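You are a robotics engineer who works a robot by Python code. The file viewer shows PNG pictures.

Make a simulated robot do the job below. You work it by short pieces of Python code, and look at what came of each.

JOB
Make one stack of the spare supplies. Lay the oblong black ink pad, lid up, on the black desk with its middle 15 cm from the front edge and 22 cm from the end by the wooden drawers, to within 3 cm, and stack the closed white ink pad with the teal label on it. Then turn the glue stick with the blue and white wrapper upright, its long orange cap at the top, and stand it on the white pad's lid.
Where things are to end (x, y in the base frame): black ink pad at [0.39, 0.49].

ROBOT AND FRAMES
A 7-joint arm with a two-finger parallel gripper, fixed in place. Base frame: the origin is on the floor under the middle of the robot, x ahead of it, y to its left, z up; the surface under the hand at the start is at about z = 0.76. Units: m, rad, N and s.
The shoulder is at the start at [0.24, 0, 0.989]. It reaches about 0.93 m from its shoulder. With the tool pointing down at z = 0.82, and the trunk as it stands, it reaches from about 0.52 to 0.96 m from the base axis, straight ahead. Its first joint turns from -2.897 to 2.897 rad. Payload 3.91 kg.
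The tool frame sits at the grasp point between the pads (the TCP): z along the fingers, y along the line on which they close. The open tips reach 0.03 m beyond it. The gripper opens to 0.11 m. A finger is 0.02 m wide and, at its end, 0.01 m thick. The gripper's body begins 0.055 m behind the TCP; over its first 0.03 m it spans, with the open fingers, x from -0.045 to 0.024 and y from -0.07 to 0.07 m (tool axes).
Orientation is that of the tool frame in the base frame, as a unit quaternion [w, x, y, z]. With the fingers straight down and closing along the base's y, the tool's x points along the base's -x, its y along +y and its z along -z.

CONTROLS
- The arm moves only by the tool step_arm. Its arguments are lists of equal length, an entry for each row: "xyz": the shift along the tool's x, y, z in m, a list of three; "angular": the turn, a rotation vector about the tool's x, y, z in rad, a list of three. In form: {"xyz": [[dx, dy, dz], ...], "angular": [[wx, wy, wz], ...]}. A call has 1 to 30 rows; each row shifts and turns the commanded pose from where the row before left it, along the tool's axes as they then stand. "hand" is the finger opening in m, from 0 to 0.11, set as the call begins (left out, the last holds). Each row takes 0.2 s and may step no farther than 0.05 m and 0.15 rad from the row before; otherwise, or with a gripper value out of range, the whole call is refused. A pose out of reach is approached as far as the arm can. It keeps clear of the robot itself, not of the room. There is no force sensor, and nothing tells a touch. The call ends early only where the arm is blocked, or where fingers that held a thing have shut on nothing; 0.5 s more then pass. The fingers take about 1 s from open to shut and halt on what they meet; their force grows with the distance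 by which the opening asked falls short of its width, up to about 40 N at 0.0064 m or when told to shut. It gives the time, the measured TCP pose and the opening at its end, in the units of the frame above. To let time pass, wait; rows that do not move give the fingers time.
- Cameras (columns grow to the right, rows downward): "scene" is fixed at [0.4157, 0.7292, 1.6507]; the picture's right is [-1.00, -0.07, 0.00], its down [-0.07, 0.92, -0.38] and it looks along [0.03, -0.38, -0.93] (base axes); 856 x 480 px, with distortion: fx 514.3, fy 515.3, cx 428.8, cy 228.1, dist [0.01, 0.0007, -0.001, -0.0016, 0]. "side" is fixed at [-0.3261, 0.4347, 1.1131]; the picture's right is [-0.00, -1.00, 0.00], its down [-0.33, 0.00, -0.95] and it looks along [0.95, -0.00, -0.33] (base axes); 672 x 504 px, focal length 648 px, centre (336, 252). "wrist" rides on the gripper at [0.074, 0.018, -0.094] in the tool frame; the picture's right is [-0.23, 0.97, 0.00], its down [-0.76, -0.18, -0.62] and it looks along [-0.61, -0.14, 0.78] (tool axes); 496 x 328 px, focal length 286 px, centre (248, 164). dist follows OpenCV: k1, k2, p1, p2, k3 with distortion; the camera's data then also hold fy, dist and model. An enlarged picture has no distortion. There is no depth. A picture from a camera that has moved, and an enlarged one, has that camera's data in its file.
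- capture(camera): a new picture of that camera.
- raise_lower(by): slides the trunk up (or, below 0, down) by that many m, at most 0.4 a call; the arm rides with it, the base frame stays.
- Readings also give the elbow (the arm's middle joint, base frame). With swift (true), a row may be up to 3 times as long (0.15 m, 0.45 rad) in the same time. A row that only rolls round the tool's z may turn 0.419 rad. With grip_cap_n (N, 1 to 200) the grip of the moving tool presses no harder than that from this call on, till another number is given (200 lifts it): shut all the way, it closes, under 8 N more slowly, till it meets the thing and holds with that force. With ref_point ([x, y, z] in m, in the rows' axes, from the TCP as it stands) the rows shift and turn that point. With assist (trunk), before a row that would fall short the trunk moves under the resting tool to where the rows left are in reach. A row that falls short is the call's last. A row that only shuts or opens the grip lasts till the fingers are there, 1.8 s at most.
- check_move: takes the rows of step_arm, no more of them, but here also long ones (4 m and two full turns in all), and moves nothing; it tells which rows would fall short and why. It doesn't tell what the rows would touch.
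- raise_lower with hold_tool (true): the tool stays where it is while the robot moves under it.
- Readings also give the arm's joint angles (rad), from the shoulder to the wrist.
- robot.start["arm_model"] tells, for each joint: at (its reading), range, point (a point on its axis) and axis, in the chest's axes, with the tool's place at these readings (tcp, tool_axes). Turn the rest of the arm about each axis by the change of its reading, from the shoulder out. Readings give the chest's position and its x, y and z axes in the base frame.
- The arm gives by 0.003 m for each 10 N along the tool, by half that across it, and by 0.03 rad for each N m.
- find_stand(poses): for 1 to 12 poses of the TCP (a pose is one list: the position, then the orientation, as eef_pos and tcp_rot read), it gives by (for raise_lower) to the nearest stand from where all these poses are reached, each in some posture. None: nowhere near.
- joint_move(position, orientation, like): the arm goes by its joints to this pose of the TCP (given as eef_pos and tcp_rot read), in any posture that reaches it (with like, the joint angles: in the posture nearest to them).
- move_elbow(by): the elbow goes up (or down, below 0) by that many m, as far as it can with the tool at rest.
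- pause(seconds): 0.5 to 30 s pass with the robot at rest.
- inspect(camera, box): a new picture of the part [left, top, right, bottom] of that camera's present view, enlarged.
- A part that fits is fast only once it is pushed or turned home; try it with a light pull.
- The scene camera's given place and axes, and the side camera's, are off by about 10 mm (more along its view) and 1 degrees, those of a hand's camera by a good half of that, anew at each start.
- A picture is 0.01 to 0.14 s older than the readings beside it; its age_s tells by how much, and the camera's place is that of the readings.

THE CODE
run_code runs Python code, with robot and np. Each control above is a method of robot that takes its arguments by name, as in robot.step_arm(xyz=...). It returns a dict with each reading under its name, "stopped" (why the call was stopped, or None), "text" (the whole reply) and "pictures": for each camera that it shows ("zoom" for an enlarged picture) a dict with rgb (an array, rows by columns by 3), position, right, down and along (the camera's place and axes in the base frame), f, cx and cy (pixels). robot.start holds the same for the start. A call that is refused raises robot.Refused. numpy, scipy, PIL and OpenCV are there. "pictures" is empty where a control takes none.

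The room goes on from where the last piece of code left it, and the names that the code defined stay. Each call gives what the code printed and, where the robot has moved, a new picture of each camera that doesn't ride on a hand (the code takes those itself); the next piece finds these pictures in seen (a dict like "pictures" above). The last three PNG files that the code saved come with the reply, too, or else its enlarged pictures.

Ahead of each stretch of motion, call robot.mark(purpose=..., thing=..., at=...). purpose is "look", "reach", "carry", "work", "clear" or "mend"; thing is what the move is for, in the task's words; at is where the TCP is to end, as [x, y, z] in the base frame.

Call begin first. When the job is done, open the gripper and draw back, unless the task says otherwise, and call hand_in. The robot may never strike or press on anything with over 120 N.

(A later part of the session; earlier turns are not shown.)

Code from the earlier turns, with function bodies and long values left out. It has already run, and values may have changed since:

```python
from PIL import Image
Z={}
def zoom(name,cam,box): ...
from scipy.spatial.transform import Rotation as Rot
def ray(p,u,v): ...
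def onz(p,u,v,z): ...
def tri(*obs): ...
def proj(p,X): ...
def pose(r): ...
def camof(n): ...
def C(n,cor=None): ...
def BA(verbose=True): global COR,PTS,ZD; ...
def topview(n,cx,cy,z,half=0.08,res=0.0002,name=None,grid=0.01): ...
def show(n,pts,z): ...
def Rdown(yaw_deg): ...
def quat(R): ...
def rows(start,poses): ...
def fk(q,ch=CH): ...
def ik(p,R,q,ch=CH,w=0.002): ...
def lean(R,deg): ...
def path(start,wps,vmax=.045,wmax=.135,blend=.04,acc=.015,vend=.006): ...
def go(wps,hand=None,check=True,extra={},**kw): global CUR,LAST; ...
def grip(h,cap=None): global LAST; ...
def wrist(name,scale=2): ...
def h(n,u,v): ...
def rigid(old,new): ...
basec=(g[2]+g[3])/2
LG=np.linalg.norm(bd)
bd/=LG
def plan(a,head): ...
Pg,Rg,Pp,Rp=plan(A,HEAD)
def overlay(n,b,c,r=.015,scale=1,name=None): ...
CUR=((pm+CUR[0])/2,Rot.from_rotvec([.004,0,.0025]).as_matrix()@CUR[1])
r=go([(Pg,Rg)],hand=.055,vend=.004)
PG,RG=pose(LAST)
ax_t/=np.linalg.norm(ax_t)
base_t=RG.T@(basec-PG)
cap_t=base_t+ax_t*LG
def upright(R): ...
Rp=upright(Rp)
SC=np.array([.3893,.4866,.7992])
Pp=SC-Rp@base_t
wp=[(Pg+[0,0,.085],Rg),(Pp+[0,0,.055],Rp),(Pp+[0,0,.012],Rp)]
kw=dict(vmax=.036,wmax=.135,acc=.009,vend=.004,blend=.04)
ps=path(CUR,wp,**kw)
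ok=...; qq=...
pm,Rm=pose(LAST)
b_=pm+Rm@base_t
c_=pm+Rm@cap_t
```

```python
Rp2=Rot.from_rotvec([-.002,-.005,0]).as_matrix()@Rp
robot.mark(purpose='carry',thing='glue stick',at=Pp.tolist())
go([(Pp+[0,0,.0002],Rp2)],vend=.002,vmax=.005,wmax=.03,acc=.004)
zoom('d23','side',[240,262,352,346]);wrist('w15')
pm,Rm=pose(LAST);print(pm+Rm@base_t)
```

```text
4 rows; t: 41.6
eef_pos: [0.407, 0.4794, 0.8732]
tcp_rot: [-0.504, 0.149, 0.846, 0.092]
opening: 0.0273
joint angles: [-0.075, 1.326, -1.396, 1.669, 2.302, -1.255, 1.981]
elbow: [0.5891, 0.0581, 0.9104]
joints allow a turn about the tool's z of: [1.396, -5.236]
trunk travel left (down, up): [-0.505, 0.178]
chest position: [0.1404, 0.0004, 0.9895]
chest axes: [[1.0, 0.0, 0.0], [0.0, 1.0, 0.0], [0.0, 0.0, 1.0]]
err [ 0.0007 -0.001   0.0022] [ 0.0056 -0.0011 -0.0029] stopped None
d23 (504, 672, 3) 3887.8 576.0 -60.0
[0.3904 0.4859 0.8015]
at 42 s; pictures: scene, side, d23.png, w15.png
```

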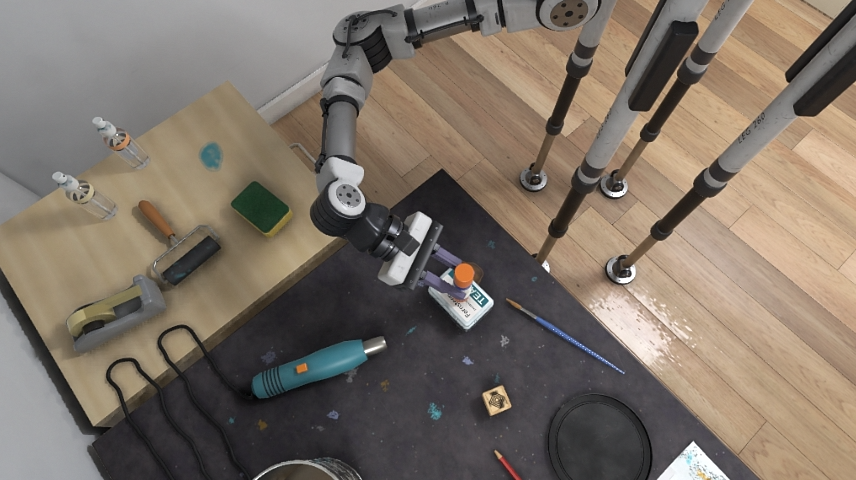

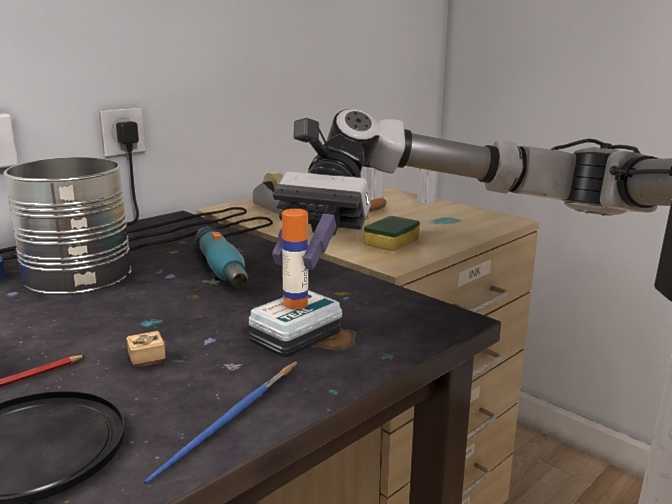

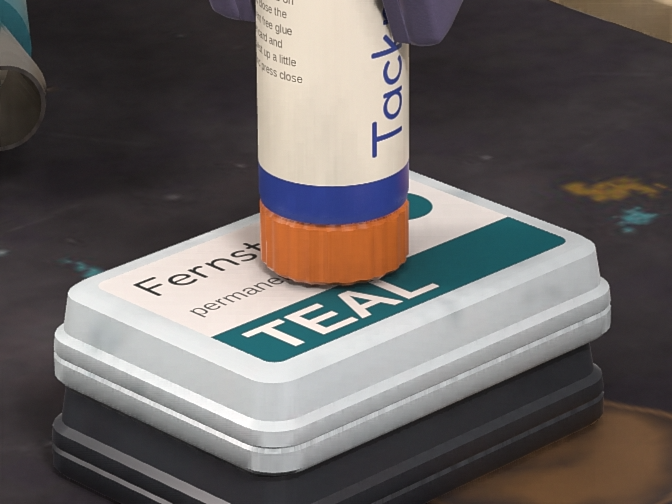

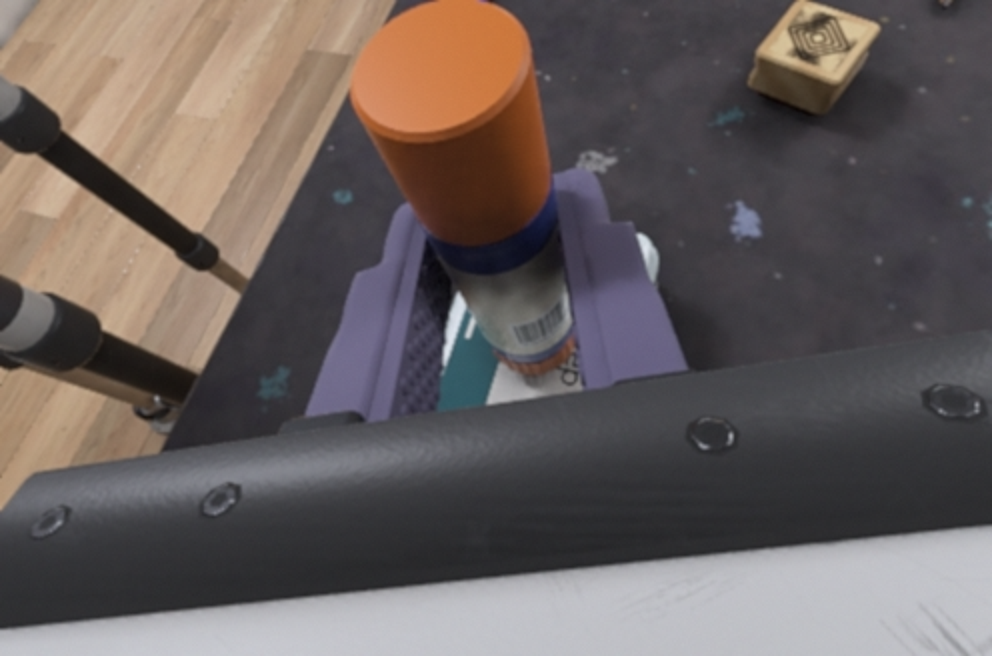

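```python
go([(CUR[0]+[0,0,-.0024],Rp2)],vend=.003,vmax=.005,wmax=.03,acc=.004)
zoom('d24','side',[240,262,352,346])
pm,Rm=pose(LAST);print(pm+Rm@base_t)
```

```text
1 rows; t: 42.1
eef_pos: [0.407, 0.4792, 0.8707]
tcp_rot: [-0.505, 0.149, 0.845, 0.092]
opening: 0.0273
joint angles: [-0.075, 1.323, -1.398, 1.667, 2.302, -1.257, 1.977]
elbow: [0.5862, 0.0623, 0.9071]
joints allow a turn about the tool's z of: [1.396, -5.236]
trunk travel left (down, up): [-0.505, 0.178]
chest position: [0.1401, 0.0001, 0.991]
chest axes: [[1.0, 0.0, 0.0002], [0.0, 1.0, 0.0002], [-0.0002, -0.0002, 1.0]]
err [ 0.0007 -0.0012  0.0021] [ 0.0061  0.0016 -0.003 ] stopped None
d24 (504, 672, 3) 3887.8 576.0 -60.0
[0.3903 0.4857 0.799 ]
at 42 s; pictures: scene, side, d24.png
```

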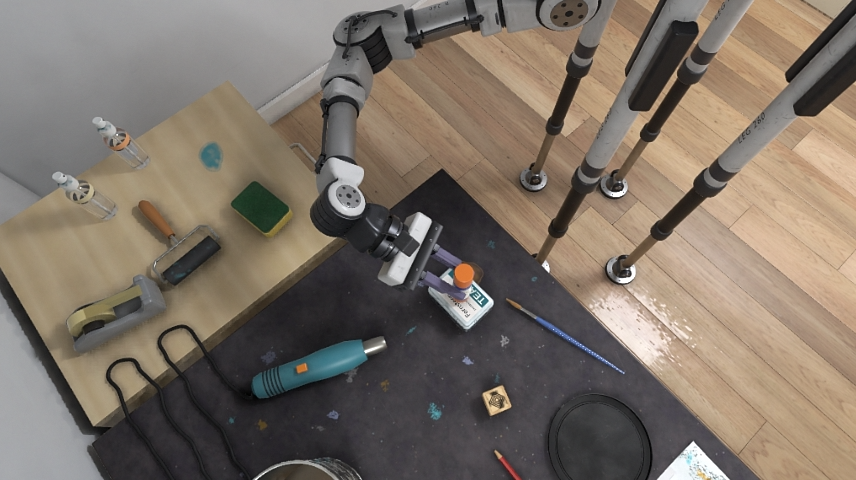

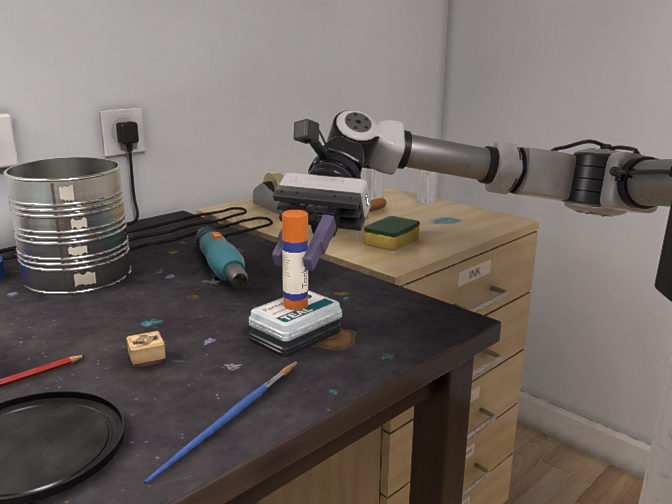

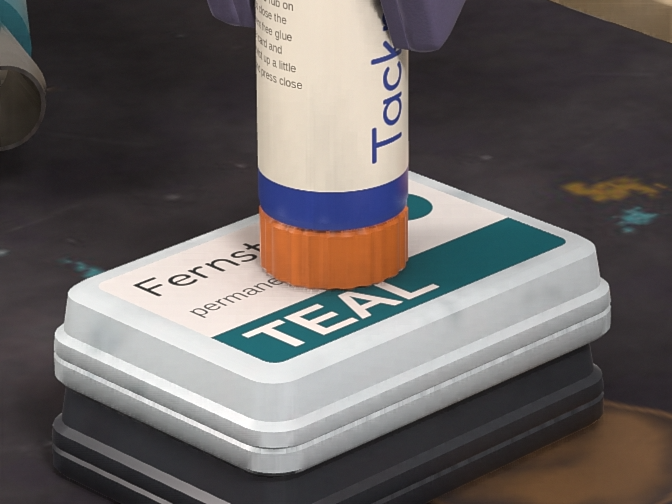

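```python
END=CUR[0]-Rp2[:,2]*.11+np.array([0,0,.035])
robot.mark(purpose='clear',thing='glue stick',at=END.tolist())
grip(.08)
zoom('d25','side',[205,185,385,360])
```

```text
grip 0.0804 [0.4074, 0.4794, 0.8693] None
d25 (504, 672, 3) 1866.1 454.1 193.0
at 43 s; pictures: scene, side, d25.png
```

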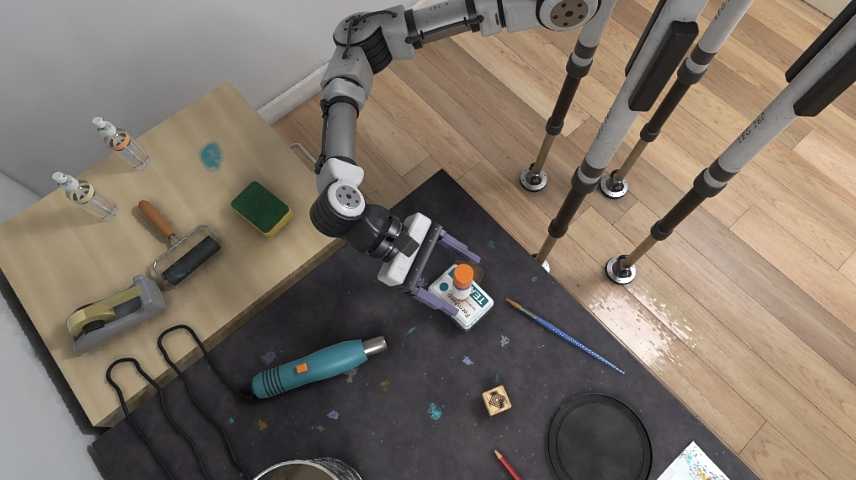

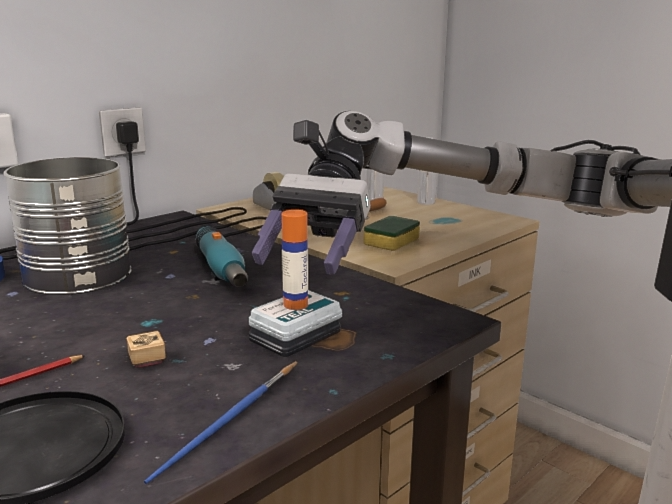

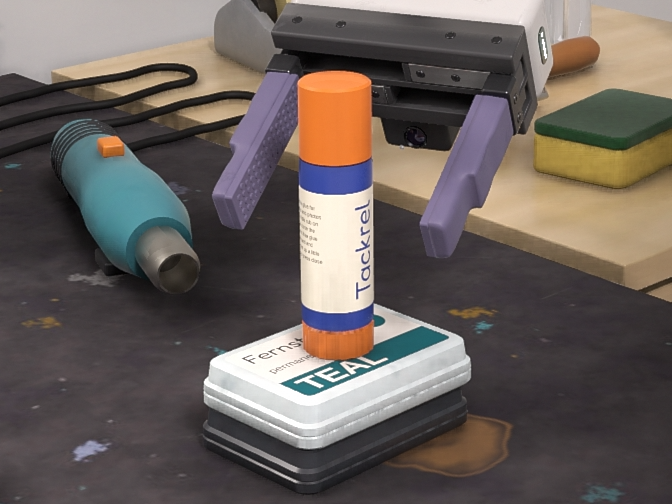

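```python
go([(END,Rp2)],acc=.01)
zoom('d26','side',[205,185,385,360]);zoom('s15','scene',[405,245,525,345])
a=robot.capture(camera='scene')['pictures']['scene']['rgb'].astype(int)
Image.fromarray(np.clip(abs(a-Z['scene']['rgb'].astype(int))*3,0,255).astype('u1')).save('diff.png')
```

```text
8 rows; t: 45.0
eef_pos: [0.4972, 0.4466, 0.9586]
tcp_rot: [-0.504, 0.149, 0.846, 0.092]
opening: 0.0804
joint angles: [-0.028, 1.449, -1.262, 1.485, 2.438, -1.497, 1.944]
elbow: [0.5985, 0.0425, 0.9555]
joints allow a turn about the tool's z of: [1.222, -5.236]
trunk travel left (down, up): [-0.505, 0.178]
chest position: [0.1402, 0.0002, 0.9909]
chest axes: [[1.0, 0.0, -0.0001], [0.0, 1.0, 0.0], [0.0001, 0.0, 1.0]]
err [-0.     -0.0007  0.0026] [ 0.0056 -0.0011 -0.0029] stopped None
d26 (504, 672, 3) 1866.1 454.1 193.0
s15 (479, 856, 3) 2467.5 253.9 -81.1
at 45 s; pictures: scene, side, d26.png, s15.png, diff.png
```

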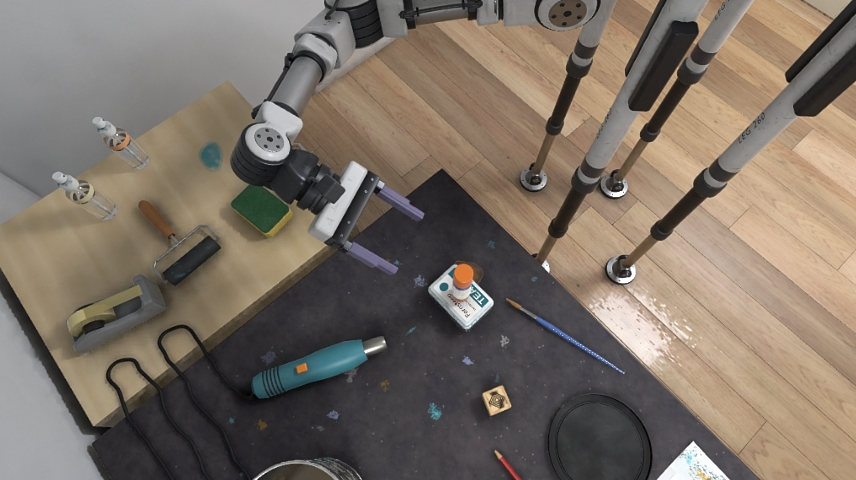

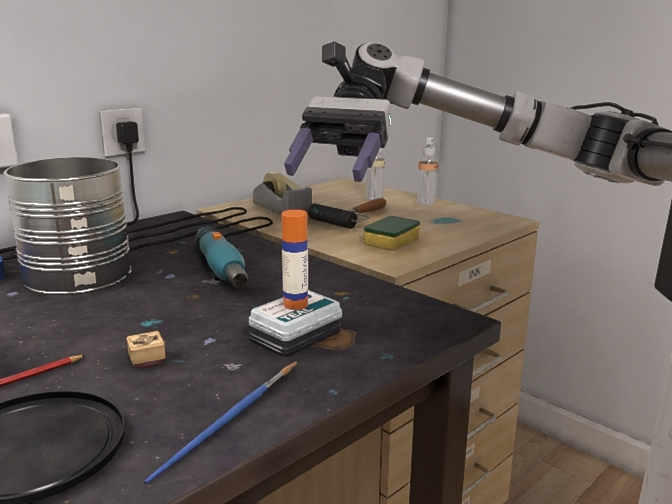

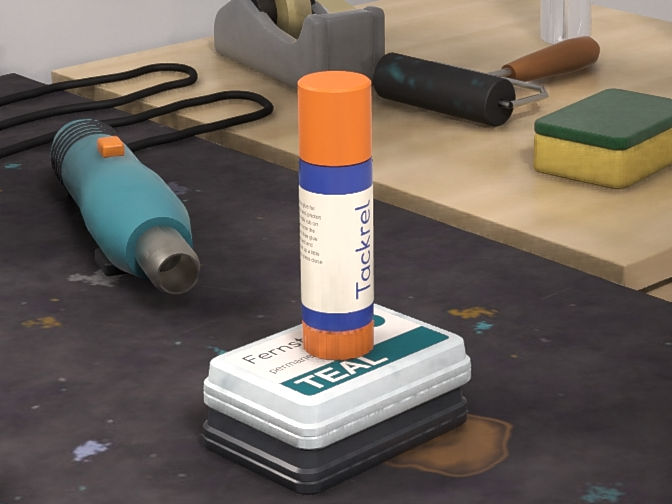

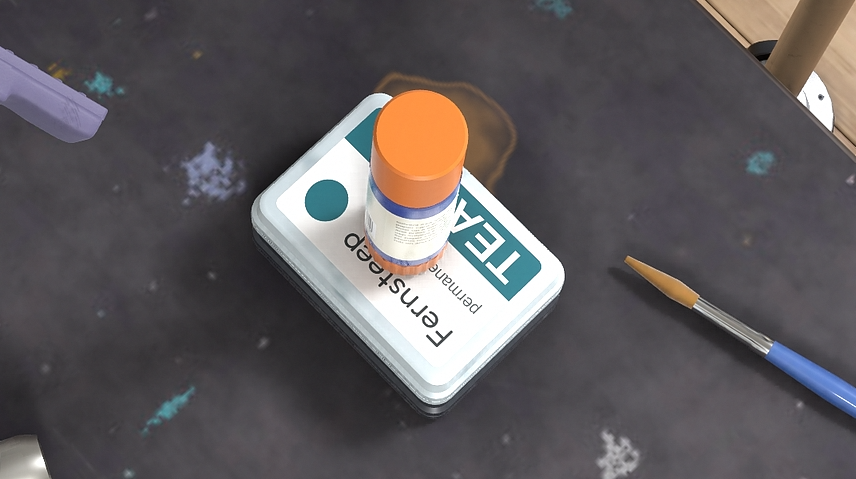

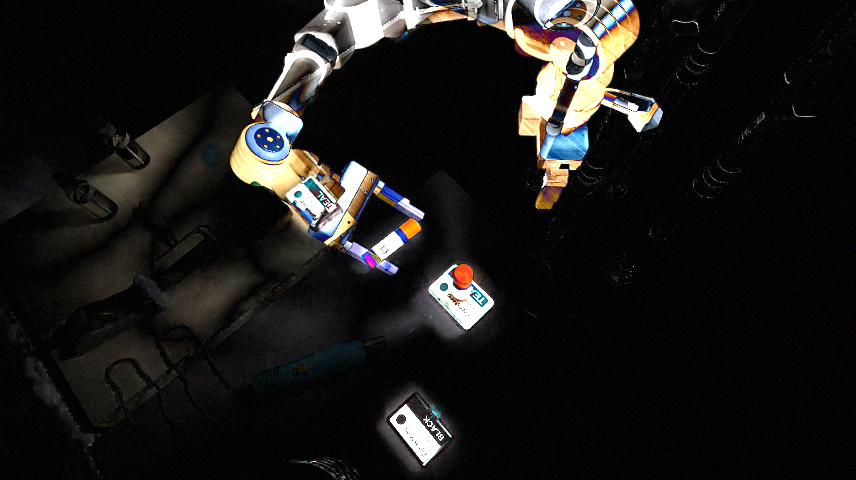

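Request:
hand_in()

```text
Handed in.
```

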